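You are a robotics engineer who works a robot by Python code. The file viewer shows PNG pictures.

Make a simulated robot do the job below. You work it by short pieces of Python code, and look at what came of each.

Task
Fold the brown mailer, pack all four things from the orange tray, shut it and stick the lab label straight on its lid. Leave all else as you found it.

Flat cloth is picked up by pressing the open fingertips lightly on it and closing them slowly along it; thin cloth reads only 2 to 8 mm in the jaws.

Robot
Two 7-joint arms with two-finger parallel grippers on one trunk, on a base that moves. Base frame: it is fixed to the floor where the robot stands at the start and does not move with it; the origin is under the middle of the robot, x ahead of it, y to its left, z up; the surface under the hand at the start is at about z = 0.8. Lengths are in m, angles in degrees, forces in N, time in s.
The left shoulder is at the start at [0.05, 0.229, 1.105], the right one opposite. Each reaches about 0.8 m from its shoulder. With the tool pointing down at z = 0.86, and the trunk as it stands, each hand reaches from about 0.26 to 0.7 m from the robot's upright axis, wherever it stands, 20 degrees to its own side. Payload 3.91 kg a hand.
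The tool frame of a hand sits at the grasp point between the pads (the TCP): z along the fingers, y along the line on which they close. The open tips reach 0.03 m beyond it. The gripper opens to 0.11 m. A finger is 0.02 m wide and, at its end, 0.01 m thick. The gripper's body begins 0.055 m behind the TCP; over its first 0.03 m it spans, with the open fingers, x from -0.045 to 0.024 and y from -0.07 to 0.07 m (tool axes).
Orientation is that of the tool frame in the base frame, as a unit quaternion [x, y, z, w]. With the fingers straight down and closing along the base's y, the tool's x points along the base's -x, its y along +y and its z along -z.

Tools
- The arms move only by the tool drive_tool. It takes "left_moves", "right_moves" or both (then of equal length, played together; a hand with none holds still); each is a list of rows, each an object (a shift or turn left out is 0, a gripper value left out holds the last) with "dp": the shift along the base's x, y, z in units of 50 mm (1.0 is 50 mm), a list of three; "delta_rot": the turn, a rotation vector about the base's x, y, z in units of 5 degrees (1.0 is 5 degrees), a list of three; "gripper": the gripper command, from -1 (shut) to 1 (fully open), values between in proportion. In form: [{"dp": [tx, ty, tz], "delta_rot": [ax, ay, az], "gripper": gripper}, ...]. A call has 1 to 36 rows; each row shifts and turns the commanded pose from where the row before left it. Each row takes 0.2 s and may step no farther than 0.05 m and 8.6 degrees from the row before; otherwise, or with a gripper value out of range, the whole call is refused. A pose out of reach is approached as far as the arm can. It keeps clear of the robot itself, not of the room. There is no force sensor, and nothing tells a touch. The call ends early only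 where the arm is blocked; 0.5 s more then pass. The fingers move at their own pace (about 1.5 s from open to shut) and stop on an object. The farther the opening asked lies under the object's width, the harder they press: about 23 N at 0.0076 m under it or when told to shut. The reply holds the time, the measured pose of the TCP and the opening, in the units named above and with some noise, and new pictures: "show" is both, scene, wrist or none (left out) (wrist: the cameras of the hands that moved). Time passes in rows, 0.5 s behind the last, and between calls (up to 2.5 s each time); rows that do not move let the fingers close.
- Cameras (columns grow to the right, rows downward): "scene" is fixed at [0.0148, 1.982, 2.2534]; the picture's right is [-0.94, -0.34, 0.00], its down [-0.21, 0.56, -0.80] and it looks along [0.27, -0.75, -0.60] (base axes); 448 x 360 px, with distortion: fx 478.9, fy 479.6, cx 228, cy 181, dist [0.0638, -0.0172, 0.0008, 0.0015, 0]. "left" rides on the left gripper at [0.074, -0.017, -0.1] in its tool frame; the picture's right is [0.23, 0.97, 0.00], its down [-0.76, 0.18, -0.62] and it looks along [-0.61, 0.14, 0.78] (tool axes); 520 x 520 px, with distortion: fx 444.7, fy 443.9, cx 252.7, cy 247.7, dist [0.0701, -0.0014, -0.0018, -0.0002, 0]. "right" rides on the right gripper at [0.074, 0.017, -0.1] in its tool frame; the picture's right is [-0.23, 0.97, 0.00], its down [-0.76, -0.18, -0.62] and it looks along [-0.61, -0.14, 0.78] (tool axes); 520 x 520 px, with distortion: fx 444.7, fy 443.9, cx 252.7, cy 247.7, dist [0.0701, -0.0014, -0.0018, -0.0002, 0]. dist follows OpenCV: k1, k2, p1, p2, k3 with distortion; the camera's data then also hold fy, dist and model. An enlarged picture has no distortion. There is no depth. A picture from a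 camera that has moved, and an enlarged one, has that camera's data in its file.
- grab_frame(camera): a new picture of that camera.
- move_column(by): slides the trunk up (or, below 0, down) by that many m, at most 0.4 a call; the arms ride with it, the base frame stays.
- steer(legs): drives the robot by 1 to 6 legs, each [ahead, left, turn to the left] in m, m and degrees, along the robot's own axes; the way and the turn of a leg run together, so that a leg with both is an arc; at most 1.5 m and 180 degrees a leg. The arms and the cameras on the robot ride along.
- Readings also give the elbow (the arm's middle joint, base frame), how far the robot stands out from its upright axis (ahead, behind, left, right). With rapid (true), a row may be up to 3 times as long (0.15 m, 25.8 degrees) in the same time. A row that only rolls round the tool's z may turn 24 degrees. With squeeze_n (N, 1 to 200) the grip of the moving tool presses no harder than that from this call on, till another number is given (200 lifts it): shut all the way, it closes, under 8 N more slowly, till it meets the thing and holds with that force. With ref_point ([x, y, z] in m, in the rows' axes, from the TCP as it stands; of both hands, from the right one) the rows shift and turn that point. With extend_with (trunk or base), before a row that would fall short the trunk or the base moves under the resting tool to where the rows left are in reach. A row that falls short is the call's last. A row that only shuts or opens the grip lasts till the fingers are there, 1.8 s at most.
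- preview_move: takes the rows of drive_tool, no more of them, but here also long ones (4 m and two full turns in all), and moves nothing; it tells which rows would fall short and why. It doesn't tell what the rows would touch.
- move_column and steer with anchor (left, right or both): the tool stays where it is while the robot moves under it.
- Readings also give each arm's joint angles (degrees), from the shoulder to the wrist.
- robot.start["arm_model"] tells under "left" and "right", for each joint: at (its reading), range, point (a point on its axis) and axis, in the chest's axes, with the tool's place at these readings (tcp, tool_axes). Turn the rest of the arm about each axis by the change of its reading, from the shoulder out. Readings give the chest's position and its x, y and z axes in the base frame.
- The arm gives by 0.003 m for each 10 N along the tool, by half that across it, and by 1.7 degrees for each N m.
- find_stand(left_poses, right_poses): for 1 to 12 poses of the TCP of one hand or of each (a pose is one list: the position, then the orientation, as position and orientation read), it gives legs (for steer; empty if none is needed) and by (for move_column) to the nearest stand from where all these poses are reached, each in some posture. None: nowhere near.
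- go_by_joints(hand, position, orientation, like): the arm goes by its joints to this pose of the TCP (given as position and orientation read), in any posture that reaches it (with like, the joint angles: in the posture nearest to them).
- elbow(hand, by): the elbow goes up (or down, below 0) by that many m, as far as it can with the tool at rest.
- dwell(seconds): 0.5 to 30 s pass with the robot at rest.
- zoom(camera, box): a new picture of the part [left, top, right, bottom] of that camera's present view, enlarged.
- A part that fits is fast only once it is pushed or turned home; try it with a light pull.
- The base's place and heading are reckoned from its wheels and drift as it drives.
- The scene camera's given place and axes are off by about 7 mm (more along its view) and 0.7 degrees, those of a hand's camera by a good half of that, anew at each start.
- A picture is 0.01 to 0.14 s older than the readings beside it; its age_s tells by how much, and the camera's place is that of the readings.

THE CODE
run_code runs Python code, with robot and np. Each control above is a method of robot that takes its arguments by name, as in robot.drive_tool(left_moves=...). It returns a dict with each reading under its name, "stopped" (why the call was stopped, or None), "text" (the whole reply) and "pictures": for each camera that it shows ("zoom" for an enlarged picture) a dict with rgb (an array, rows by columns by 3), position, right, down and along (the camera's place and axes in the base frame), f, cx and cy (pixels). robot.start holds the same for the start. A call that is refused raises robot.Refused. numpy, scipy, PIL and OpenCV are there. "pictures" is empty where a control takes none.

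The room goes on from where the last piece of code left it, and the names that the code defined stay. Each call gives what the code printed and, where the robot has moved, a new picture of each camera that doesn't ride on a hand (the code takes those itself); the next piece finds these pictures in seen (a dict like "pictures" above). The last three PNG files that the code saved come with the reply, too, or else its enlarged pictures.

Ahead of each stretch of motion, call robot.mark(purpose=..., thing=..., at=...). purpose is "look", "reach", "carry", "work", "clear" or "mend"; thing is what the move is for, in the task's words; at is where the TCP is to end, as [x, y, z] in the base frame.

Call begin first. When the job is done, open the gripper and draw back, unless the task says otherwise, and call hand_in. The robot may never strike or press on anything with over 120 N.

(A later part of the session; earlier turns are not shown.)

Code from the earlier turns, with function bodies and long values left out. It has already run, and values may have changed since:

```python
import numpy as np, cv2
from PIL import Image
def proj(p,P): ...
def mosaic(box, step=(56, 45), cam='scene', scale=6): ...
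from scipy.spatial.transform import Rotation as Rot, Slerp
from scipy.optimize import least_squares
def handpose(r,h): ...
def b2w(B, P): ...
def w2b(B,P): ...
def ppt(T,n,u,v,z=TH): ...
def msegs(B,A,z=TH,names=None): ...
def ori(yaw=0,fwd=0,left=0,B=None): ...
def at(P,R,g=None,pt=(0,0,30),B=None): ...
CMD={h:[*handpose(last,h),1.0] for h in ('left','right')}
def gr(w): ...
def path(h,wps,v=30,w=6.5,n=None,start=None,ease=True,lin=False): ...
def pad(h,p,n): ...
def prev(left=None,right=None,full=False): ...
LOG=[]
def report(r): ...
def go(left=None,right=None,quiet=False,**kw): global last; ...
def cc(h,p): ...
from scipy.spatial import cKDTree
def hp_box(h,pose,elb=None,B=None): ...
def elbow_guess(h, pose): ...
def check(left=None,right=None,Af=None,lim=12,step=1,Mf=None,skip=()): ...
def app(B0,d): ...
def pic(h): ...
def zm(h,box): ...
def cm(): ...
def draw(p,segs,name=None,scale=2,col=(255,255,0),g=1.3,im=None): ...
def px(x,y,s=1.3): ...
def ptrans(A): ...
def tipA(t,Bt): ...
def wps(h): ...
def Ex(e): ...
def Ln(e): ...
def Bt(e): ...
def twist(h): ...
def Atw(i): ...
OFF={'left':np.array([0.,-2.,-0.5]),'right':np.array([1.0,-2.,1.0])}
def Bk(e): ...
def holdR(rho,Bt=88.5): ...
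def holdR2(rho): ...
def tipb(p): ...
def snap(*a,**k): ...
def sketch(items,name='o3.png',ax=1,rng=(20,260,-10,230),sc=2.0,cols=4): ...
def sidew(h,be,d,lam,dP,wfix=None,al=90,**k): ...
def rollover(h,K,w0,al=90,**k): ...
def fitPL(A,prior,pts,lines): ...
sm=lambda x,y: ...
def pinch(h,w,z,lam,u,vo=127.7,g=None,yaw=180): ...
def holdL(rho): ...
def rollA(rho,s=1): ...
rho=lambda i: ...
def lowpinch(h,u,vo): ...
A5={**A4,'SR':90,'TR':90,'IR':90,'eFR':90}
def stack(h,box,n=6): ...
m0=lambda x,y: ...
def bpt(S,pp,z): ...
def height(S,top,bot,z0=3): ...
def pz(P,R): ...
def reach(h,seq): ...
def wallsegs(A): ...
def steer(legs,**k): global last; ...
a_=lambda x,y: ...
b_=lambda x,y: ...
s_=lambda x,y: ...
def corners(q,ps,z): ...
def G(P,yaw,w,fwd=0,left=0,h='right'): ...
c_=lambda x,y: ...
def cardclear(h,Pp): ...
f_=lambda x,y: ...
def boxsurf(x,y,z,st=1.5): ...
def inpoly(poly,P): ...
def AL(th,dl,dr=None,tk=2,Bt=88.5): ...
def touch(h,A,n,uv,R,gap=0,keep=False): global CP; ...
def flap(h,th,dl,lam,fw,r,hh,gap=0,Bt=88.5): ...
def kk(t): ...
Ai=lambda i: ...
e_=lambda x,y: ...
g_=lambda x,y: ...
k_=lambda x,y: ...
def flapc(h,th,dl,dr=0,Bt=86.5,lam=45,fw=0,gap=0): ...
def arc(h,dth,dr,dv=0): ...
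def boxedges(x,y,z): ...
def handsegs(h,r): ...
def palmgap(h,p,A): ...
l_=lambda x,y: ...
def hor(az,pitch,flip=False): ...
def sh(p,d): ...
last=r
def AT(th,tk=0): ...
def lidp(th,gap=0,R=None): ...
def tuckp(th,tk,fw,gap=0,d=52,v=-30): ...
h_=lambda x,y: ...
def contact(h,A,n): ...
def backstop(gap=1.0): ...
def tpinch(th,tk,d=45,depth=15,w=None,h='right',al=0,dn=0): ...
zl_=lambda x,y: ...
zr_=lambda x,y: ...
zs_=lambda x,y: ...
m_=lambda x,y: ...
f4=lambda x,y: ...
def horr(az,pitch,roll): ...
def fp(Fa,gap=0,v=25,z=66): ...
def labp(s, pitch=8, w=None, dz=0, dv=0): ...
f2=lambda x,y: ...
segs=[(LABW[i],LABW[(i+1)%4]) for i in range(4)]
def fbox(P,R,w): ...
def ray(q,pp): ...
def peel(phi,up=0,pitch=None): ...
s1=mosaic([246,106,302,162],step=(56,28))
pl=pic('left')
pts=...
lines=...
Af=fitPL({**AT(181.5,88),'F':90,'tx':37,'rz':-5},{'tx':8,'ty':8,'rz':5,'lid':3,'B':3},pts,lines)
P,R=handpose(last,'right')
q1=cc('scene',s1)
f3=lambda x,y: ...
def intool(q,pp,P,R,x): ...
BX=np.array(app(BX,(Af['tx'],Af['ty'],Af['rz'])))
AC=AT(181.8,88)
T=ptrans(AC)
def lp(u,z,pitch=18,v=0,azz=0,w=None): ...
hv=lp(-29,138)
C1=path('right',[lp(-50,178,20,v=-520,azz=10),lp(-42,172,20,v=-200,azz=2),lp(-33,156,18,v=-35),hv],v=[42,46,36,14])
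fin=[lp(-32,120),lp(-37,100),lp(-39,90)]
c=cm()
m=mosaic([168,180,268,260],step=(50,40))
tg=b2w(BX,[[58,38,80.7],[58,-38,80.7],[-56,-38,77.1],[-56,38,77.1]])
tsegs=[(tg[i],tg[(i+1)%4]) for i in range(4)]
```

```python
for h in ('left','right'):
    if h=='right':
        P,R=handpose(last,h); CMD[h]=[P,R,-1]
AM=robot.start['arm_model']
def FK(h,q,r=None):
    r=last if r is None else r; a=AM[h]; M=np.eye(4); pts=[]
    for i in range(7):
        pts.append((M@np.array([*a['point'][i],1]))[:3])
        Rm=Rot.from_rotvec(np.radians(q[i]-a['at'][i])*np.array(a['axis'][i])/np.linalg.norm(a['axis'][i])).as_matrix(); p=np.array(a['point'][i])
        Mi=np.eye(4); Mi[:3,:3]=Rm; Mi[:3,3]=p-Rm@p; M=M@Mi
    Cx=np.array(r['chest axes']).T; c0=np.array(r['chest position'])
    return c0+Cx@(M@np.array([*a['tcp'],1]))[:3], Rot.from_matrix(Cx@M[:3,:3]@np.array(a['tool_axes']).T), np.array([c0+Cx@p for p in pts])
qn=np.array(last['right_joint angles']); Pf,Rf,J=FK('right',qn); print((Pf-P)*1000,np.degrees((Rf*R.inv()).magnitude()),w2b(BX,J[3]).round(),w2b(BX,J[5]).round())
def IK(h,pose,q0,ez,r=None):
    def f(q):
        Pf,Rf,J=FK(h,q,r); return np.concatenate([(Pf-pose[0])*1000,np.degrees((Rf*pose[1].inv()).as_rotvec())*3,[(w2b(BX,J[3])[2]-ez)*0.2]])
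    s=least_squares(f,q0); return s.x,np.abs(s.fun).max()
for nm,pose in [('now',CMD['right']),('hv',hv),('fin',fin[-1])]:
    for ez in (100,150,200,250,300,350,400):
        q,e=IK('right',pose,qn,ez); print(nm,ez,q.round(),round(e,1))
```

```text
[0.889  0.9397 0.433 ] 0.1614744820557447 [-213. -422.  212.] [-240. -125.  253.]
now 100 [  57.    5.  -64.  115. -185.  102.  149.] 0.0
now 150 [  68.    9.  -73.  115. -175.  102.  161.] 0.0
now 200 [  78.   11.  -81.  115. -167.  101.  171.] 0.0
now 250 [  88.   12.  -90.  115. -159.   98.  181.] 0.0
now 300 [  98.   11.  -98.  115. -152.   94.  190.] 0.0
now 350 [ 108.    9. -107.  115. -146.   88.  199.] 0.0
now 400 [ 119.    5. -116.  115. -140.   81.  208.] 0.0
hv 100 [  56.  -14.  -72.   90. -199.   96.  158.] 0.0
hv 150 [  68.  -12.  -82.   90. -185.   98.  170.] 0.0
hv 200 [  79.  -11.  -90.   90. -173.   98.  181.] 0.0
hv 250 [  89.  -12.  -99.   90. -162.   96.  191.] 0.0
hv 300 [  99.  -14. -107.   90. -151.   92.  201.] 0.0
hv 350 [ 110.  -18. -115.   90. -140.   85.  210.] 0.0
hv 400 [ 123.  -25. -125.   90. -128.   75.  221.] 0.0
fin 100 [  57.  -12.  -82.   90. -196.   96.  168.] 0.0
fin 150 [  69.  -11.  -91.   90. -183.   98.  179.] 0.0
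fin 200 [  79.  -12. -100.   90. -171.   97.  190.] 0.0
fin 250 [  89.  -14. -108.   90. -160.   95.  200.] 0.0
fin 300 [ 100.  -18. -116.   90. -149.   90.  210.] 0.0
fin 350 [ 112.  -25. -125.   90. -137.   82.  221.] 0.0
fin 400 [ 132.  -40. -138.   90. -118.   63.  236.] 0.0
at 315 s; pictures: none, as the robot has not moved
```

```python
def labpts(P,R):
    prof=np.array([[0,15],[0,52],[7.5,89],[19,128],[45,115],[-25,120]]); return np.array([w2b(BX,P+R.apply(np.array([x,y,z])/1000)) for y,z in prof for x in (-38,0,38)])
ql=np.array(last['left_joint angles']); Pl,Rl,Jl=FK('left',ql); Jl=w2b(BX,Jl); print(Jl.round())
HL=hp_box('left',CMD['left'],elbow_guess('left',CMD['left'])); HLp=np.vstack([v for k,v in HL.items() if k!='fore'])
def segd(X,a,b):
    t=np.clip((X-a)@(b-a)/((b-a)@(b-a)),0,1); return np.linalg.norm(X-(a+t[:,None]*(b-a)),axis=1).min()
def sim(goal,ez):
    q1,e=IK('right',goal,np.array([79,-5,-90,100,7,-98,1.]),ez); print(q1.round(),e)
    for t in np.linspace(0,1,11):
        q=qn+(q1-qn)*t; Pf,Rf,J=FK('right',q); Lp=labpts(Pf,Rf); tp=w2b(BX,Pf)
        a,b=w2b(BX,CMD['right'][0]),w2b(BX,goal[0])
        print(round(t,1),tp.round(),'off line %.0f'%segd(tp[None],a,b),'label min z %.0f'%Lp[:,2].min(),'far',Lp[10].round(),'d left fore %.0f upper %.0f hand %.0f'%(segd(Lp,Jl[3],Jl[5])-50,segd(Lp,Jl[1],Jl[3])-60,cKDTree(HLp).query(Lp)[0].min()))
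sim(lp(-35,175,18,v=-60),210)
```

```text
[[-491.   31.  260.]
 [-488.   95.  260.]
 [-419.  156.  272.]
 [-246.  285.  304.]
 [-153.  260.  323.]
 [  25.  168.  362.]
 [  25.  146.  311.]]
[  81.   -1.  -85.  105.    9. -103.   -3.] 1.7174995279902992e-13
0.0 [ -64. -121.  180.] off line 1 label min z 94 far [  47. -118.  114.] d left fore 272 upper 365 hand 155
0.1 [-104.  -46.  140.] off line 62 label min z 33 far [-22.  -4.  50.] d left fore 253 upper 292 hand 94
0.2 [-169.   15.  129.] off line 141 label min z 19 far [-129.   91.   32.] d left fore 227 upper 215 hand 130
0.3 [-234.   59.  155.] off line 210 label min z 53 far [-235.  161.   76.] d left fore 159 upper 122 hand 207
0.4 [-273.   84.  212.] off line 256 label min z 137 far [-300.  203.  169.] d left fore 76 upper 7 hand 221
0.5 [-271.   92.  277.] off line 274 label min z 242 far [-298.  219.  278.] d left fore 16 upper -56 hand 217
0.6 [-229.   86.  325.] off line 262 label min z 320 far [-227.  210.  361.] d left fore -1 upper 8 hand 161
0.7 [-164.   68.  337.] off line 223 label min z 329 far [-115.  178.  384.] d left fore -10 upper 84 hand 63
0.8 [-100.   36.  308.] off line 161 label min z 291 far [ -6. 121. 335.] d left fore -5 upper 184 hand 3
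0.9 [-63.  -7. 249.] off line 84 label min z 196 far [ 57.  40. 234.] d left fore 85 upper 257 hand 6
1.0 [-64. -61. 184.] off line 0 label min z 106 far [ 52. -61. 127.] d left fore 221 upper 322 hand 97
at 315 s; pictures: none, as the robot has not moved
```

```python
def wristpose(Wp,azz,pitch): 
    R=hor(azz,pitch); return (b2w(BX,Wp)+R.apply([0,0,0.19]),R,-1)
st=wristpose([-240,-250,275],68,16)
Sa=path('right',[wristpose([-240,-165,266],22,19),st],v=45,w=7.5)
q=qn.copy()
for p in Sa:
    q,e=IK('right',p,q,225); Lp=labpts(p[0],p[1]); print(q.round(),tipb(p).round(),'label z %.0f'%Lp[:,2].min(),'d left hand %.0f fore %.0f'%(cKDTree(HLp).query(Lp)[0].min(),segd(Lp,Jl[3],Jl[5])-50))
prev(right=Sa)
```

```text
[  83.   13.  -85.  116. -163.   96.  175.] [ -38. -114.  174.] label z 100 d left hand 143 fore 259
[  83.   16.  -83.  118. -163.   89.  171.] [ -41. -101.  185.] label z 112 d left hand 118 fore 231
[  83.   18.  -82.  120. -162.   81.  168.] [-46. -89. 193.] label z 122 d left hand 98 fore 208
[  83.   22.  -81.  122. -160.   73.  165.] [-53. -81. 198.] label z 128 d left hand 81 fore 191
[  83.   25.  -81.  123. -157.   65.  161.] [-64. -73. 203.] label z 133 d left hand 70 fore 178
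[  82.   27.  -80.  124. -153.   57.  156.] [-80. -66. 207.] label z 138 d left hand 74 fore 170
[  82.   30.  -79.  126. -149.   49.  150.] [-99. -60. 210.] label z 142 d left hand 85 fore 165
[  82.   33.  -78.  127. -143.   42.  144.] [-122.  -56.  213.] label z 145 d left hand 89 fore 164
[  82.   35.  -78.  129. -135.   36.  136.] [-147.  -54.  214.] label z 147 d left hand 101 fore 167
[  81.   36.  -78.  130. -130.   33.  130.] [-161.  -54.  214.] label z 148 d left hand 108 fore 171
10 rows: every row is in reach
at 315 s; pictures: scene
```

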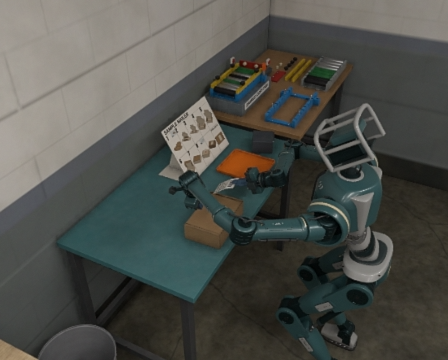

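```python
st=wristpose([-245,-290,265],68,12)
Sa=path('right',[wristpose([-240,-185,266],20,21),st],v=45,w=7.8)
q=qn.copy()
for p in Sa:
    q,e=IK('right',p,q,215); Lp=labpts(p[0],p[1]); print(q.round(),tipb(p).round(),'label z %.0f'%Lp[:,2].min(),'d left hand %.0f fore %.0f'%(cKDTree(HLp).query(Lp)[0].min(),segd(Lp,Jl[3],Jl[5])-50))
prev(right=Sa)
def sim(q0,goal,ez,g0=np.array([79,20,-80,120,15,-35,-10.])):
    q1,e=IK('right',goal,g0,ez); print(q1.round(),e)
    for t in np.linspace(0,1,9):
        q=q0+(q1-q0)*t; Pf,Rf,J=FK('right',q); Lp=labpts(Pf,Rf); tp=w2b(BX,Pf)
        print(round(t,2),tp.round(),'label min z %.0f'%Lp[:,2].min(),'far',Lp[10].round(),'d left fore %.0f upper %.0f hand %.0f'%(segd(Lp,Jl[3],Jl[5])-50,segd(Lp,Jl[1],Jl[3])-60,cKDTree(HLp).query(Lp)[0].min()))
    return q1
gl=wristpose([-240,-275,265],45,6)
sim(q,gl,215)
```

```text
[  81.   14.  -83.  117. -164.   96.  173.] [ -38. -120.  173.] label z 98 d left hand 148 fore 264
[  81.   19.  -81.  120. -162.   88.  169.] [ -42. -117.  181.] label z 107 d left hand 134 fore 247
[  81.   23.  -80.  123. -160.   80.  165.] [ -47. -115.  188.] label z 115 d left hand 121 fore 232
[  80.   28.  -79.  126. -158.   71.  162.] [ -56. -111.  194.] label z 122 d left hand 110 fore 217
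[  80.   32.  -78.  127. -156.   62.  158.] [ -68. -108.  200.] label z 130 d left hand 104 fore 206
[  79.   36.  -77.  129. -152.   53.  153.] [ -84. -104.  205.] label z 137 d left hand 103 fore 198
[  79.   39.  -77.  131. -148.   45.  148.] [-103. -100.  210.] label z 144 d left hand 112 fore 194
[  78.   42.  -76.  132. -142.   37.  141.] [-126.  -97.  214.] label z 150 d left hand 118 fore 193
[  78.   44.  -76.  133. -134.   30.  132.] [-151.  -93.  218.] label z 155 d left hand 123 fore 195
[  78.   45.  -76.  133. -128.   27.  126.] [-164.  -90.  219.] label z 158 d left hand 131 fore 197
10 rows: every row is in reach
[ 78.  42. -77. 131.  17. -43. -21.] 1.6653345369377348e-13
0.0 [-175. -118.  225.] label min z 158 far [-130.   -5.  180.] d left fore 197 upper 213 hand 131
0.12 [-206. -104.  241.] label min z 181 far [-181.   18.  205.] d left fore 183 upper 165 hand 149
0.25 [-224.  -97.  267.] label min z 223 far [-211.   30.  249.] d left fore 171 upper 138 hand 166
0.38 [-224.  -98.  296.] label min z 269 far [-211.   31.  297.] d left fore 162 upper 135 hand 172
0.5 [-208. -103.  318.] label min z 307 far [-184.   23.  336.] d left fore 158 upper 160 hand 159
0.62 [-180. -112.  327.] label min z 320 far [-137.    8.  351.] d left fore 159 upper 196 hand 137
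0.75 [-148. -122.  317.] label min z 302 far [-83. -11. 334.] d left fore 153 upper 238 hand 116
0.88 [-120. -132.  289.] label min z 256 far [-39. -31. 286.] d left fore 159 upper 280 hand 101
1.0 [-106. -141.  245.] label min z 188 far [-18. -53. 213.] d left fore 183 upper 311 hand 101
at 315 s; pictures: scene
```

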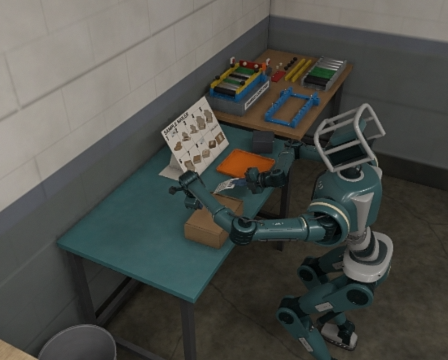

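```python
robot.mark(purpose='mend',thing='lab label (wrist at its limit, turning it over)',at=[float(x) for x in gl[0]])
r=go(right=Sa)
q=np.array(r['right_joint angles']); ez=w2b(BX,r['right_elbow'])[2]
ql=np.array(r['left_joint angles']); Jl=w2b(BX,FK('left',ql)[2])
q1=sim(q,gl,ez)
```

```text
left tip [ 24.2  81.  160. ] meas-cmd [ 0.1 -1.9  0. ] [-0.1 -0.1 -0.3] grip 0.1 q [101  44 -89  68 -65  90  34] elb [-244.  282.  301.]
right tip [-163.6  -89.4  220.7] meas-cmd [0.7 1.1 1.3] [ 0.3 -0.2 -0.2] grip 0.1 q [  81   45  -78  133 -130   26  129] elb [-299. -580.  222.]
t 317.6 stopped None chest z 1.0547
[ 81.  42. -79. 131.  17. -43. -19.] 2.220446049250313e-13
0.0 [-175. -117.  226.] label min z 159 far [-130.   -4.  182.] d left fore 195 upper 211 hand 130
0.12 [-206. -103.  239.] label min z 179 far [-181.   19.  203.] d left fore 182 upper 164 hand 148
0.25 [-224.  -97.  264.] label min z 218 far [-211.   31.  244.] d left fore 170 upper 138 hand 167
0.38 [-225.  -97.  292.] label min z 264 far [-213.   32.  292.] d left fore 161 upper 133 hand 171
0.5 [-210. -102.  315.] label min z 301 far [-187.   25.  330.] d left fore 157 upper 157 hand 159
0.62 [-182. -110.  324.] label min z 316 far [-140.   10.  346.] d left fore 157 upper 193 hand 137
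0.75 [-149. -120.  316.] label min z 300 far [-86.  -9. 331.] d left fore 152 upper 235 hand 114
0.88 [-121. -131.  288.] label min z 255 far [-40. -30. 284.] d left fore 159 upper 277 hand 101
1.0 [-106. -141.  245.] label min z 188 far [-18. -53. 213.] d left fore 183 upper 310 hand 101
at 318 s; pictures: scene
```

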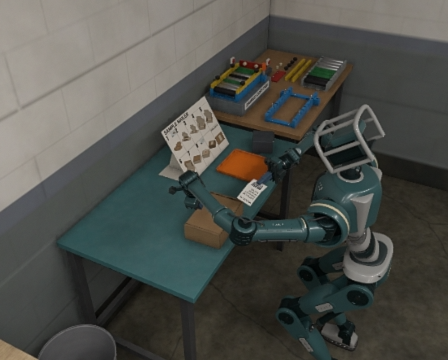

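```python
r=robot.go_by_joints(hand='right',position=[float(x) for x in gl[0]],orientation=[float(x) for x in gl[1].as_quat()],like=[float(x) for x in q1]); last=r; LOG.append(r)
P,R=handpose(r,'right'); CMD['right']=[gl[0],gl[1],-1]; report(r)
c=cm()
Image.fromarray(np.hstack([draw(cc(h,c[h]),tsegs,scale=1.3) for h in c])).save('o1.png')
```

```text
left tip [ 24.   80.8 159.5] meas-cmd [-0.1 -2.1 -0.5] [-0.1 -0.1 -0.3] grip 0.1 q [101  44 -89  68 -66  90  34] elb [-244.  282.  301.]
right tip [ -85.9 -119.9  241.5] meas-cmd [-0.7  0.4 -0.5] [ 0.3  0.2 -0. ] grip 0.1 q [ 88  43 -86 131  13 -41 -11] elb [-283. -570.  248.]
t 322.7 stopped None chest z 1.0567
at 323 s; pictures: scene, o1.png
```

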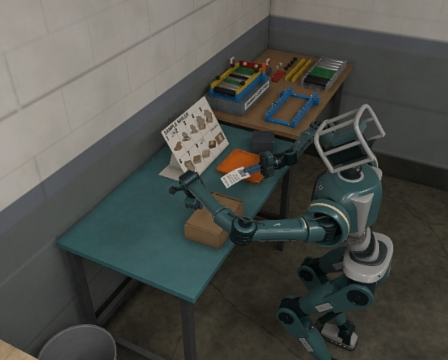

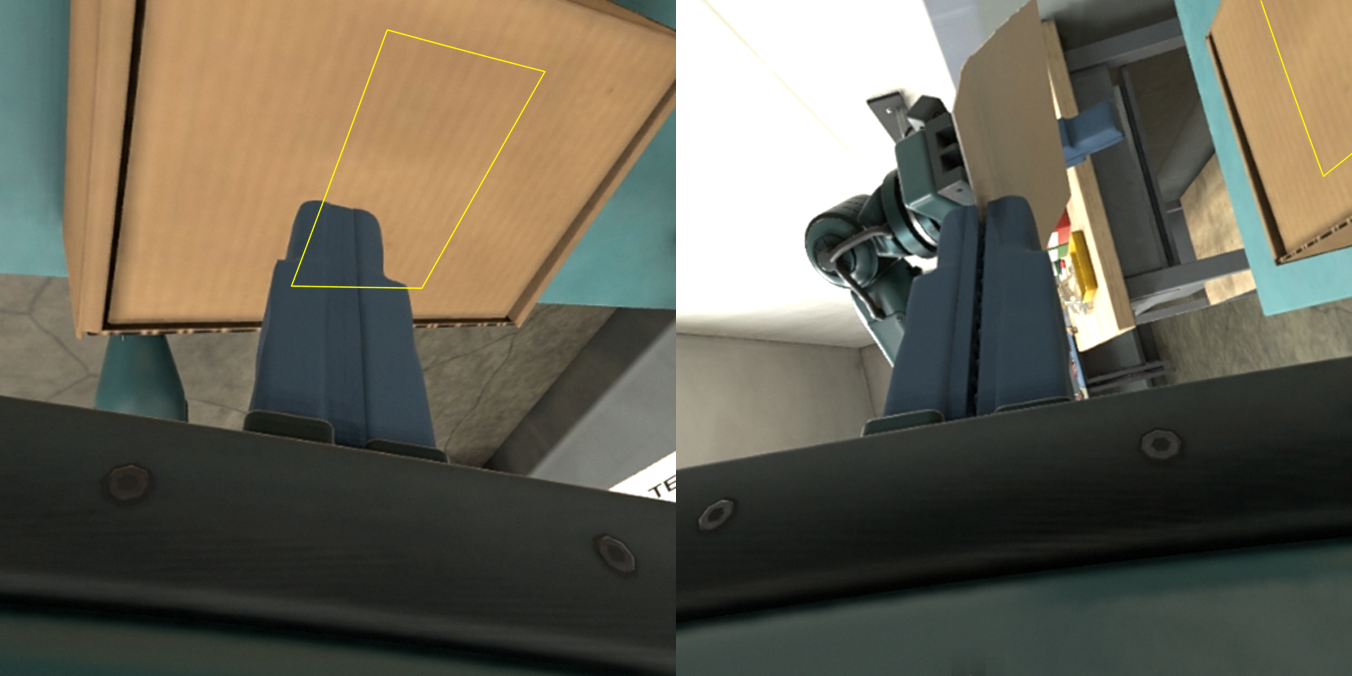

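```python
C2=path('right',[lp(-45,185,14,v=-62,azz=12),lp(-32,152,18,v=-10,azz=1),hv],v=[35,25,12],w=7)
q=np.array(last['right_joint angles'])
for p in C2:
    q,e=IK('right',p,q,225); Lp=labpts(p[0],p[1]); print(q.round(),tipb(p).round(),'far z %.0f'%Lp[10,2],'d left hand %.0f'%(cKDTree(HLp).query(Lp)[0].min()))
rr=prev(right=C2+fin)
robot.mark(purpose='carry',thing='lab label',at=[float(x) for x in fin[-1][0]])
r=go(right=C2)
c=cm(); m=mosaic([168,180,268,260],step=(50,40))
Image.fromarray(draw(cc('left',c['left']),tsegs,scale=2)).save('o1.png')
Image.fromarray(draw(cc('right',c['right']),tsegs,scale=1.5)).save('o2.png')
Image.fromarray(draw(cc('scene',m),tsegs,scale=1.6)).save('o3.png')
```

```text
[ 82.  39. -81. 131.  14. -48. -16.] [ -80. -116.  236.] far z 206 d left hand 94
[ 83.  33. -83. 129.  11. -60. -12.] [ -71. -106.  225.] far z 192 d left hand 86
[ 83.  26. -85. 126.   9. -71.  -9.] [-62. -94. 213.] far z 177 d left hand 85
[ 84.  18. -87. 122.   9. -80.  -6.] [-54. -81. 201.] far z 163 d left hand 85
[ 84.  11. -88. 116.   9. -89.  -4.] [-47. -68. 189.] far z 148 d left hand 84
[ 84.   4. -89. 109.  10. -93.  -1.] [-41. -50. 177.] far z 133 d left hand 74
[ 84.  -3. -91. 101.  11. -96.   1.] [-36. -27. 164.] far z 118 d left hand 58
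[ 84.  -9. -92.  94.  13. -98.   3.] [-32. -11. 152.] far z 104 d left hand 54
[ 84. -11. -94.  91.  13. -97.   5.] [-30.  -2. 142.] far z 94 d left hand 53
[ 84. -11. -94.  90.  13. -97.   6.] [-29.  -1. 138.] far z 90 d left hand 54
13 rows: every row is in reach
left tip [ 24.3  80.9 159.4] meas-cmd [ 0.2 -2.  -0.6] [-0.1 -0.1 -0.3] grip 0.1 q [101  45 -90  68 -65  89  34] elb [-246.  284.  307.]
right tip [-28.3  -0.5 138. ] meas-cmd [ 0.7 -0.  -0. ] [-0.  -0.1  0.1] grip 0.1 q [ 78 -11 -91  90   6 -98   1] elb [-215. -299.  202.]
t 325.1 stopped None chest z 1.0654
at 325 s; pictures: scene, o1.png, o2.png, o3.png
```

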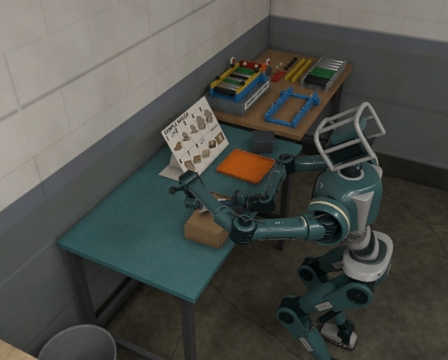

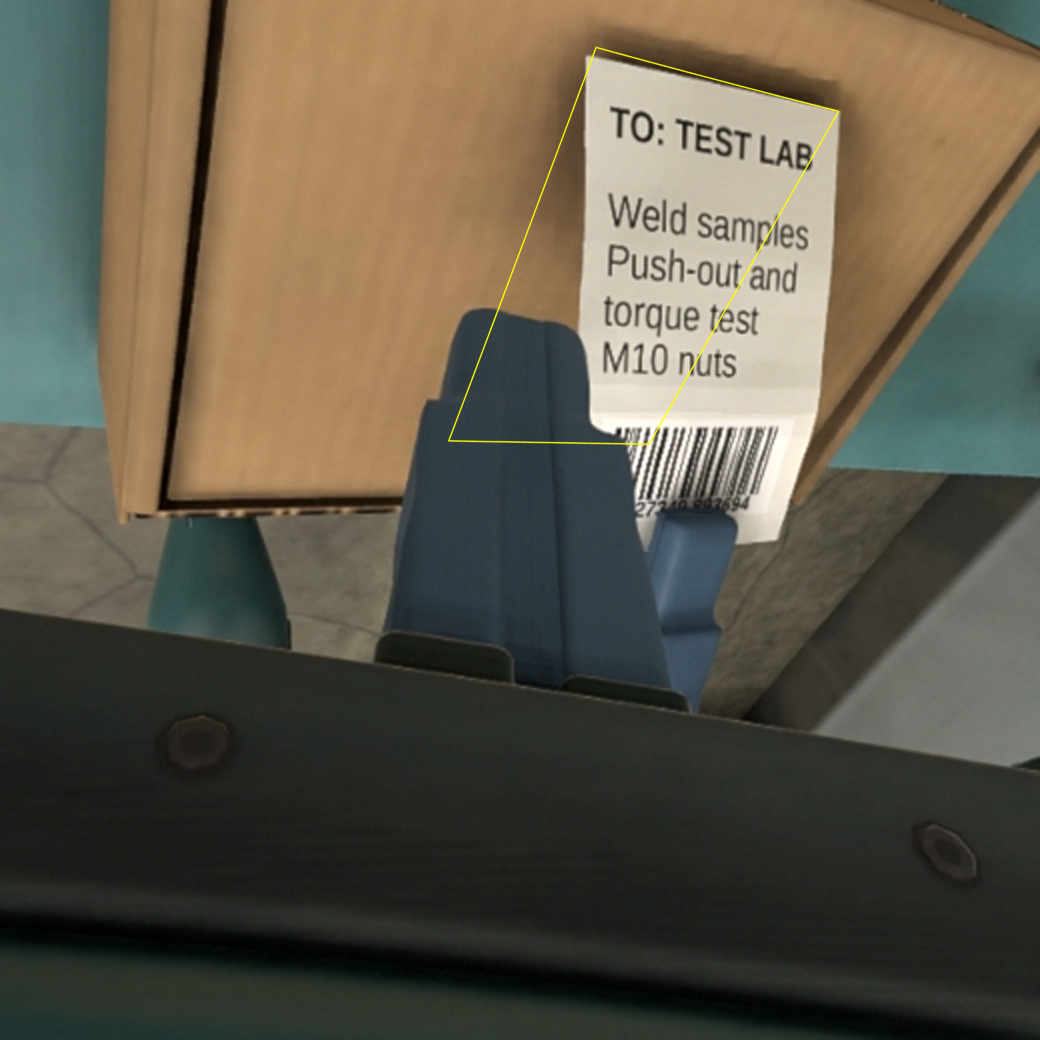

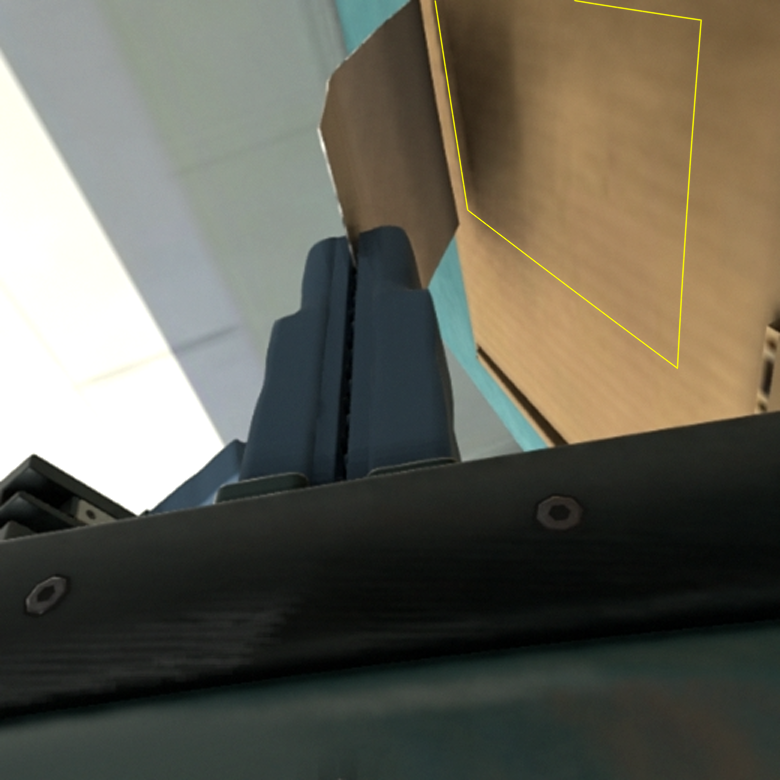

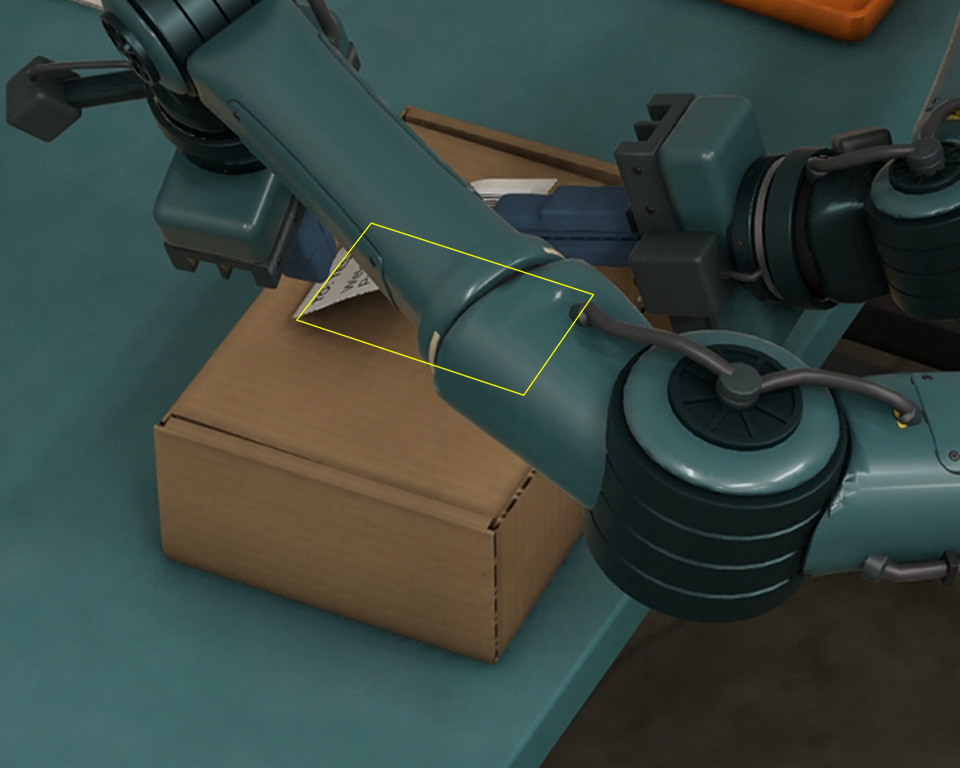

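```python
def tri2(obs):
    Am=np.zeros((3,3)); b=np.zeros(3); rs=[]
    for q,pp in obs:
        o,d=ray(q,pp); d=d/np.linalg.norm(d); M=np.eye(3)-np.outer(d,d); Am+=M; b+=M@o; rs.append((M,o))
    X=np.linalg.solve(Am,b); return X,[round(float(np.linalg.norm(M@(X-o))),1) for M,o in rs]
qL,qR,qS=cc('left',c['left']),cc('right',c['right']),cc('scene',m)
print(qL.keys())
X,e=tri2([(qL,f2(586,56)),(qR,px(459,223,1.5)),(qS,px(293,317,1.6))]); print('far left',X.round(1),e)
for dz in (0,):
    a=bpt(qL,f2(586,56),X[2]+dz); b=bpt(qL,f2(839,111),X[2]+dz); print(a.round(1),b.round(1),np.linalg.norm(a-b).round(1),'yaw',np.degrees(np.arctan2(b[0]-a[0],a[1]-b[1])).round(2))
X2,e=tri2([(qL,f2(777,541)),(qR,px(320,128,1.5)),(qS,px(557,179,1.6))]); print('near right',X2.round(1),e)
```

```text
dict_keys(['position', 'right', 'down', 'along', 'f', 'cx', 'cy', 'fy', 'dist', 'model', 'age_s', 'rgb'])
far left [58.1 41.7 84.5] [0.5, 0.1, 0.6]
Traceback (most recent call last):
  File "code197", line 11, in <module>
    a=bpt(qL,f2(586,56),X[2]+dz); b=bpt(qL,f2(839,111),X[2]+dz); print(a.round(1),b.round(1),np.linalg.norm(a-b).round(1),'yaw',np.degrees(np.arctan2(b[0]-a[0],a[1]-b[1])).round(2))
  File "code99", line 2, in bpt
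    def bpt(S,pp,z): return w2b(BX,onz(S,*pp,BX[2]+z/1000))
                                   ~~~^^^^^^^^^^^^^^^^^^^^
  File "code4", line 11, in onz
    o,d=ray(p,u,v); return o+d*(z-o[2])/d[2]
        ~~~^^^^^^^
TypeError: ray() takes 2 positional arguments but 3 were given
at 325 s; pictures: none, as the robot has not moved
```

```python
def ray(p,u,v):
    K=np.array([[p['f'],0,p['cx']],[0,p.get('fy',p['f']),p['cy']],[0,0,1.]])
    if p.get('dist') is not None: x,y=cv2.undistortPoints(np.array([[[u,v]]],float),K,np.array(p['dist'],float))[0,0]
    else: x,y=(u-K[0,2])/K[0,0],(v-K[1,2])/K[1,1]
    d=x*p['right']+y*p['down']+p['along']; return np.array(p['position']),d/np.linalg.norm(d)
def tri2(obs):
    Am=np.zeros((3,3)); b=np.zeros(3); rs=[]
    for q,pp in obs:
        o,d=ray(q,*pp); M=np.eye(3)-np.outer(d,d); Am+=M; b+=M@o; rs.append((M,o))
    X=np.linalg.solve(Am,b); return w2b(BX,X),[round(float(np.linalg.norm(M@(X-o))*1000),1) for M,o in rs]
print(proj(qL,b2w(BX,bpt(qL,(30,40),80))))
X,e=tri2([(qL,f2(586,56)),(qR,px(459,223,1.5)),(qS,px(293,317,1.6))]); print('far left',X.round(1),e)
for dz in (0,):
    a=bpt(qL,f2(586,56),X[2]+dz); b=bpt(qL,f2(839,111),X[2]+dz); print(a.round(1),b.round(1),np.linalg.norm(a-b).round(1),'yaw',np.degrees(np.arctan2(b[0]-a[0],a[1]-b[1])).round(2))
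X2,e=tri2([(qL,f2(777,541)),(qR,px(320,128,1.5)),(qS,px(557,179,1.6))]); print('near right',X2.round(1),e)
```

```text
[[30. 40.]]
far left [57.2 41.9 85.1] [0.5, 0.3, 0.4]
[56.8 42.2 85.1] [ 58.9 -33.8  85.1] 76.1 yaw 1.64
near right [-38.9 -36.9 141.1] [0.6, 0.5, 0.7]
at 325 s; pictures: none, as the robot has not moved
```

```python
VZ,AZ=-1.5,-1.7
lay=[lp(-29.2,137.5,18,VZ,AZ),lp(-30.5,132.5,18,VZ,AZ),lp(-35.5,122,19,VZ,AZ),lp(-40.2,109,20.5,VZ,AZ),lp(-42.6,98,22,VZ,AZ),lp(-43.2,92,23,VZ,AZ),lp(-43.2,89.7,23,VZ,AZ)]
check(None,lay,AC,lim=15); prev(right=lay)
robot.mark(purpose='carry',thing='lab label',at=[float(x) for x in lay[-1][0]])
r=go(right=lay)
c=cm(); m=mosaic([168,180,268,260],step=(50,40))
Image.fromarray(draw(cc('left',c['left']),tsegs,scale=2)).save('o1.png')
Image.fromarray(draw(cc('right',c['right']),tsegs,scale=1.5)).save('o2.png')
```

```text
7 rows; close: {'Rfing-lid': (3.2, 6), 'Rfing-F': (8.3, 6), 'Rfing-tuck': (11.1, 6)}
7 rows: every row is in reach
left tip [ 24.2  80.7 159.5] meas-cmd [ 0.1 -2.2 -0.5] [-0.1 -0.1 -0.3] grip 0.1 q [101  45 -90  68 -65  89  34] elb [-246.  284.  307.]
right tip [-42.4  -1.4  90.8] meas-cmd [0.8 0.6 1.1] [0.1 0.  0.1] grip 0.1 q [ 73 -12 -92  89   7 -99   3] elb [-224. -295.  176.]
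t 326.7 stopped None chest z 1.0654
at 327 s; pictures: scene, o1.png, o2.png
```

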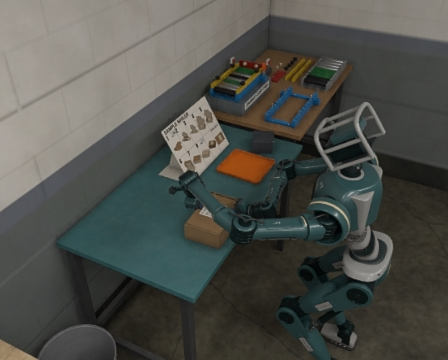

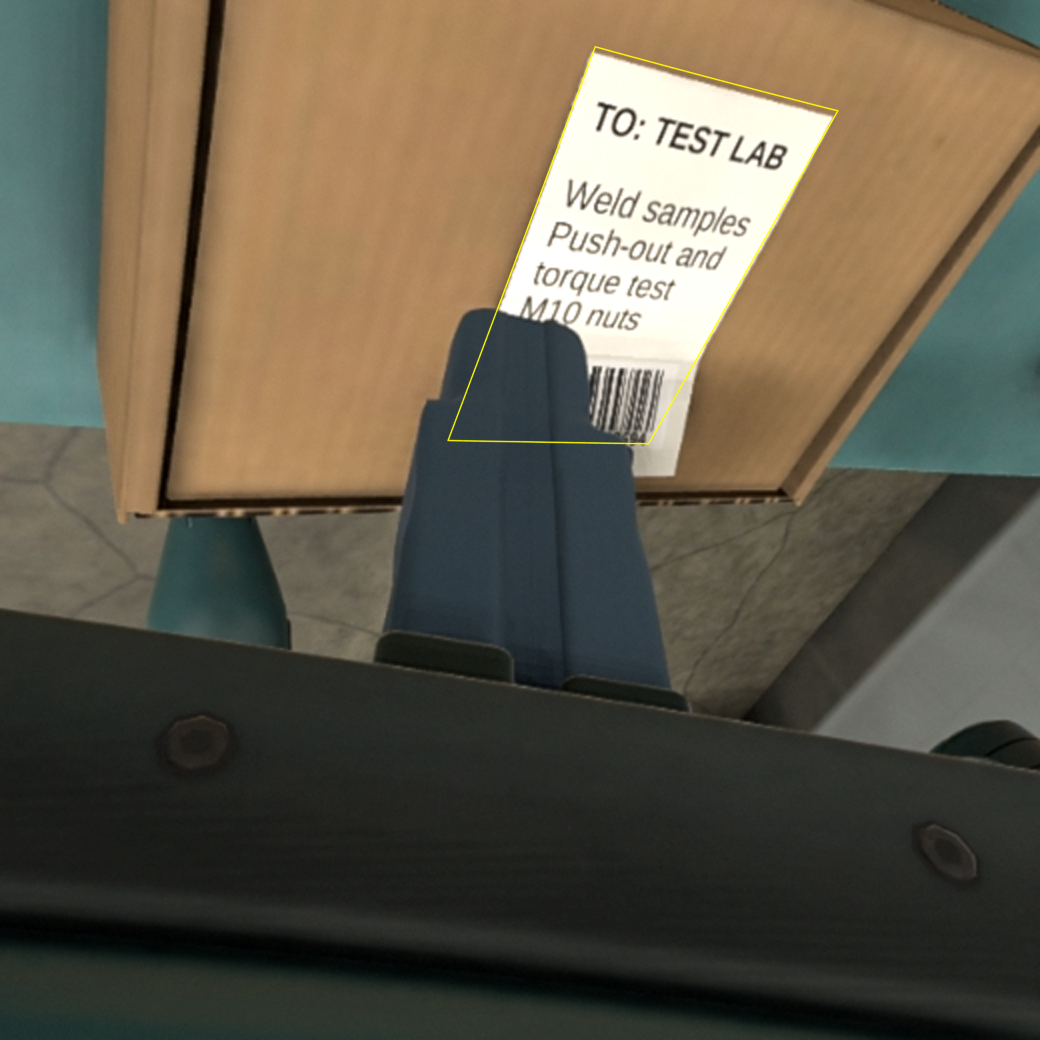

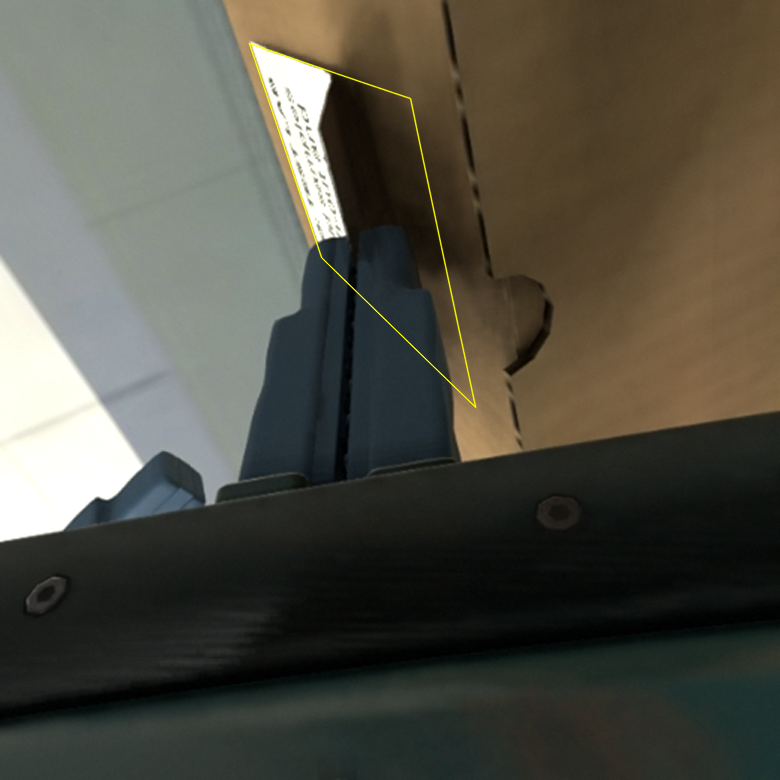

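```python
OFF['left']=np.array([0,1.5,0.]); RP=ori(180,fwd=0,left=-15)
def pl_(u,v=0,gap=0): return touch('left',AC,'lid',(160.8+81.1-u,v),RP,gap,keep=True)
A1=path('left',[pl_(36,18,34),pl_(39,0,9)],v=[30,22])+[pl_(39,0,2),pl_(39,0,-2.5),pl_(39,0,-3.3)]
A2=[pl_(36,0,6),pl_(20,0,12),pl_(4,0,7),pl_(1,0,1),pl_(1,0,-2.7),pl_(1,0,-3.3)]
print([tipb(p).round().tolist() for p in A1+A2])
check(A1+A2,None,AC,lim=30); prev(left=A1+A2)
robot.mark(purpose='work',thing='press the lab label onto the lid',at=[float(x) for x in A1[-1][0]])
r=go(A1)
pa=pic('right')
```

```text
[[25.0, 69.0, 154.0], [28.0, 44.0, 142.0], [30.0, 24.0, 129.0], [32.0, 9.0, 115.0], [34.0, -3.0, 100.0], [35.0, -7.0, 92.0], [36.0, -7.0, 85.0], [36.0, -7.0, 80.0], [36.0, -7.0, 79.0], [32.0, -7.0, 89.0], [16.0, -7.0, 94.0], [0.0, -7.0, 89.0], [-2.0, -7.0, 83.0], [-2.0, -7.0, 79.0], [-2.0, -7.0, 78.0]]
15 rows; close: {'Rfing-F': (8.3, 0), 'Rfing-lid': (3.2, 14), 'Rfing-tuck': (11.1, 0), 'Lfing-lid': (-1.0, 8), 'Lfing-Rfing': (25.7, 12)}
15 rows: every row is in reach
left tip [ 35.8 -12.1  81.6] meas-cmd [ 0.1 -4.6  2.1] [-0.2 -0.  -0.4] grip 0.1 q [ 95  32 -94  68 -74  80  38] elb [-206.  222.  293.]
right tip [-43.3  -0.1  90.4] meas-cmd [-0.1  1.8  0.7] [ 0.  -0.   0.1] grip 0.1 q [ 72 -12 -93  88   6 -98   4] elb [-226. -295.  180.]
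t 328.6 stopped None chest z 1.0725
at 329 s; pictures: scene
```

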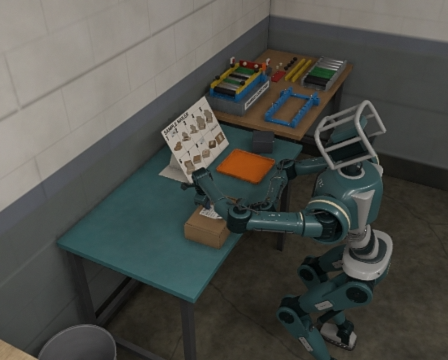

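```python
robot.mark(purpose='work',thing='press the lab label onto the lid',at=[float(x) for x in A2[-1][0]])
r=go(A2)
P0,R0,_=CMD['right']; upv=-R0.apply([0,1,0]); bk=-R0.apply([0,0,1]); print(upv)
rel_=[(P0+upv*0.0015,R0,gr(8)),(P0+upv*0.003,R0,gr(8)),(P0+upv*0.003,R0,gr(8)),(P0+upv*0.003+bk*0.006,R0,gr(8)),(P0+upv*0.0025+bk*0.018,R0,gr(9)),(P0+upv*0.003+bk*0.034,R0,gr(14)),(P0+upv*0.004+bk*0.046,R0,gr(20))]
check(None,rel_,AC,lim=10)
robot.mark(purpose='clear',thing='lab label',at=[float(x) for x in rel_[-1][0]])
r=go(right=rel_)
c=cm(); m=mosaic([168,180,268,260],step=(50,40))
Image.fromarray(np.hstack([draw(cc(h,c[h]),tsegs,scale=1.5,g=1.0) for h in c])).save('o1.png')
Image.fromarray(draw(cc('scene',m),tsegs,scale=1.6)).save('o2.png')
```

```text
left tip [ -2.4 -10.1  80.8] meas-cmd [-0.2 -2.6  2.5] [-0.1 -0.  -0.3] grip 0.1 q [ 95  38 -94  81 -75  79  46] elb [-221.  253.  296.]
right tip [-43.3  -0.3  90. ] meas-cmd [-0.   1.6  0.4] [0.  0.1 0.1] grip 0.1 q [ 72 -12 -93  88   6 -98   3] elb [-226. -295.  180.]
t 330.1 stopped None chest z 1.0724
[ 0.3879 -0.0468  0.9205]
7 rows; close: {'Lfing-lid': (0.4, 0), 'Rfing-F': (5.9, 0), 'Rfing-lid': (1.3, 0), 'Rfing-tuck': (8.7, 0)}
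left tip [ -2.  -10.7  80.8] meas-cmd [ 0.3 -3.3  2.6] [ 0.   0.1 -0.3] grip 0.1 q [ 95  37 -94  81 -75  79  46] elb [-221.  253.  296.]
right tip [-85.2   1.1 112.7] meas-cmd [-1.3  1.8  1.3] [ 0.  -0.   0.1] grip 19.7 q [  73  -13  -92   95    6 -107    3] elb [-225. -289.  181.]
t 332.7 stopped None chest z 1.0724
at 333 s; pictures: scene, o1.png, o2.png
```

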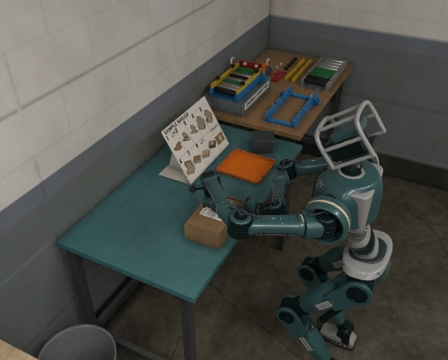

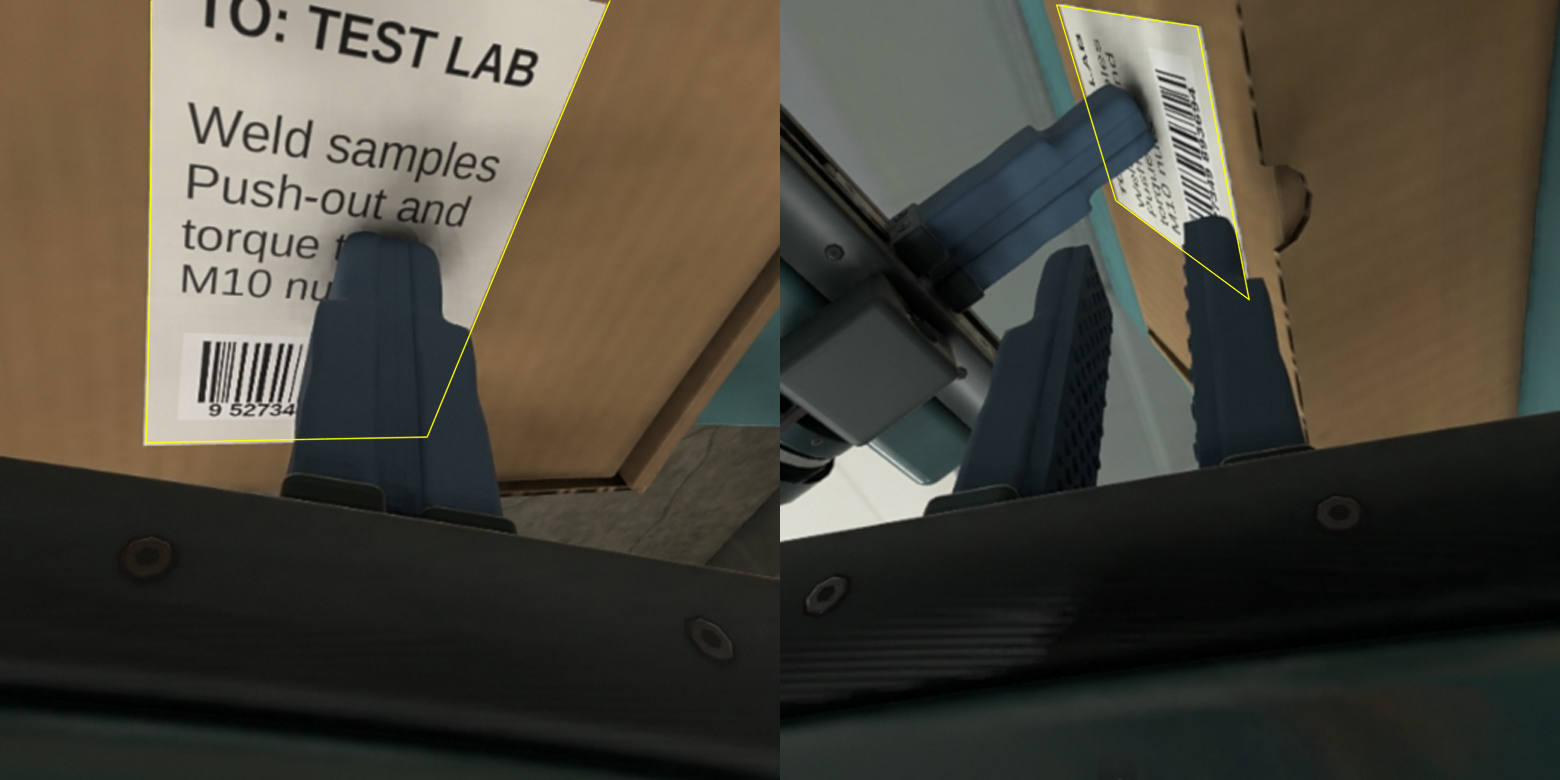

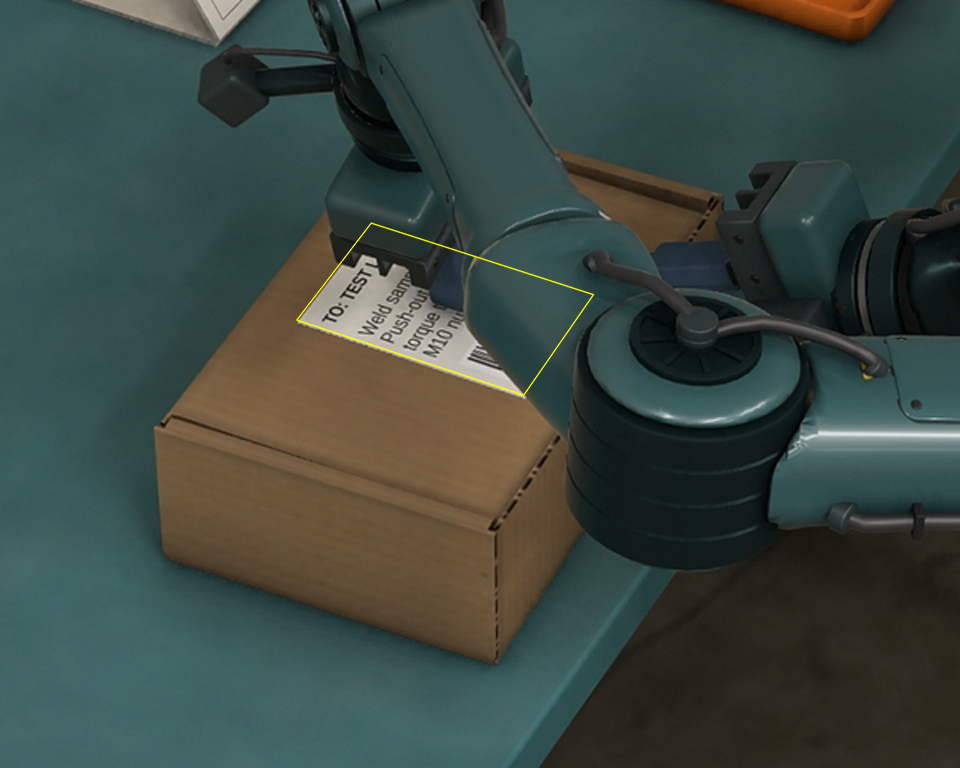

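```python
A3=[pl_(-2,1,6),pl_(-18,2,12),pl_(-35,2,7),pl_(-38,2,1),pl_(-38,2,-2.8),pl_(-38,2,-3.8),pl_(-38,2,-3.8)]
rest=at([-115,-190,185],hor(18,28),1)
Rw=path('right',[at([-100,-55,145],hor(6,25),gr(45)),rest],n=len(A3))
print(len(Rw)); A3p=pad('left',A3,len(Rw))
check(A3p,Rw,AC,lim=30); prev(A3p,Rw)
q=np.array(last['right_joint angles']); print(IK('right',rest,q,230)[0].round())
robot.mark(purpose='work',thing='press the lab label onto the lid',at=[float(x) for x in A3[-1][0]])
r=go(A3p,Rw)
c=cm()
Image.fromarray(np.hstack([draw(cc(h,c[h]),tsegs,scale=1.5,g=1.0) for h in c])).save('o1.png')
```

```text
7
7 rows; close: {'Lfing-lid': (0.1, 4), 'Rfing-F': (24.3, 0), 'Rfing-lid': (29.9, 0), 'Rfing-tuck': (29.9, 0), 'Lfing-F': (29.6, 4), 'Lfing-tuck': (26.3, 4)}
7 rows: every row is in reach
[ 80.  36. -76. 141.  29. -89. -13.]
left tip [-42.   -7.1  78. ] meas-cmd [-0.7 -1.7  1.5] [ 0.   0.1 -0.3] grip 0.1 q [ 96  43 -96  93 -76  76  51] elb [-241.  275.  297.]
right tip [-113.5 -189.9  184.8] meas-cmd [ 1.5  0.2 -0.3] [-0.1 -0.1 -0.2] grip 109.4 q [ 77  35 -74 141  28 -90 -15] elb [-263. -540.  218.]
t 334.5 stopped None chest z 1.0731
at 334 s; pictures: scene, o1.png
```

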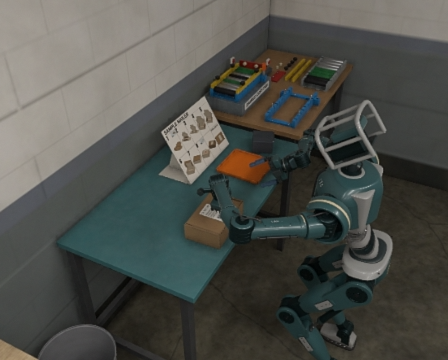

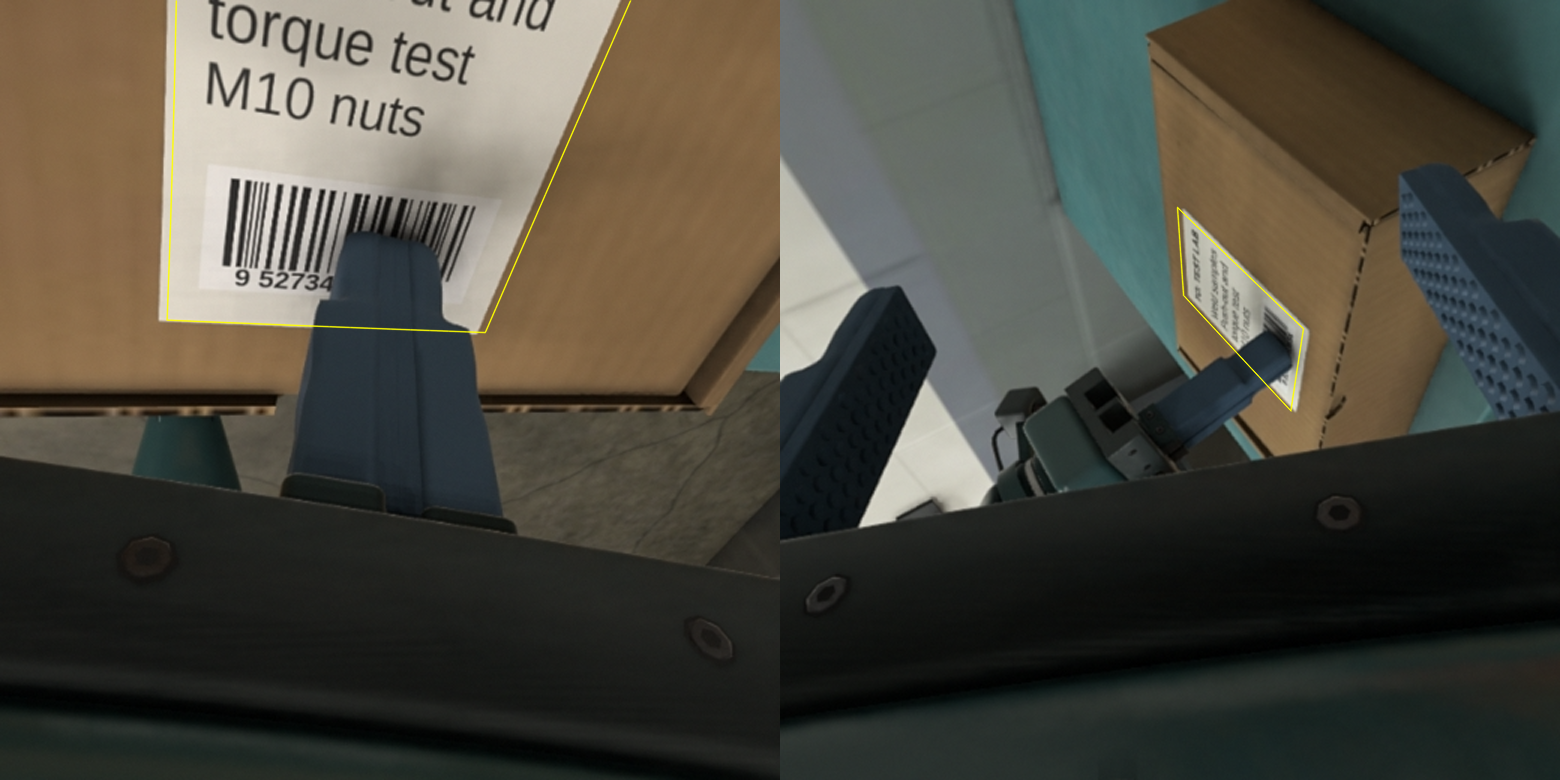

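```python
zr=zm('right',[230,110,400,310]); zl=zm('left',[380,150,520,300])
Image.fromarray(np.hstack([draw(cc('right',zr),msegs(BX,AC,z=0,names=['lid','F','TR','TL']),scale=1.6,g=1.0),draw(cc('left',zl),msegs(BX,AC,z=0,names=['lid','F','TR']),scale=1.6,g=1.0)])).save('o1.png')
print(contact('left',AC,'lid'))
```

```text
[277.8   2.    2.1]
at 334 s; pictures: o1.png
```

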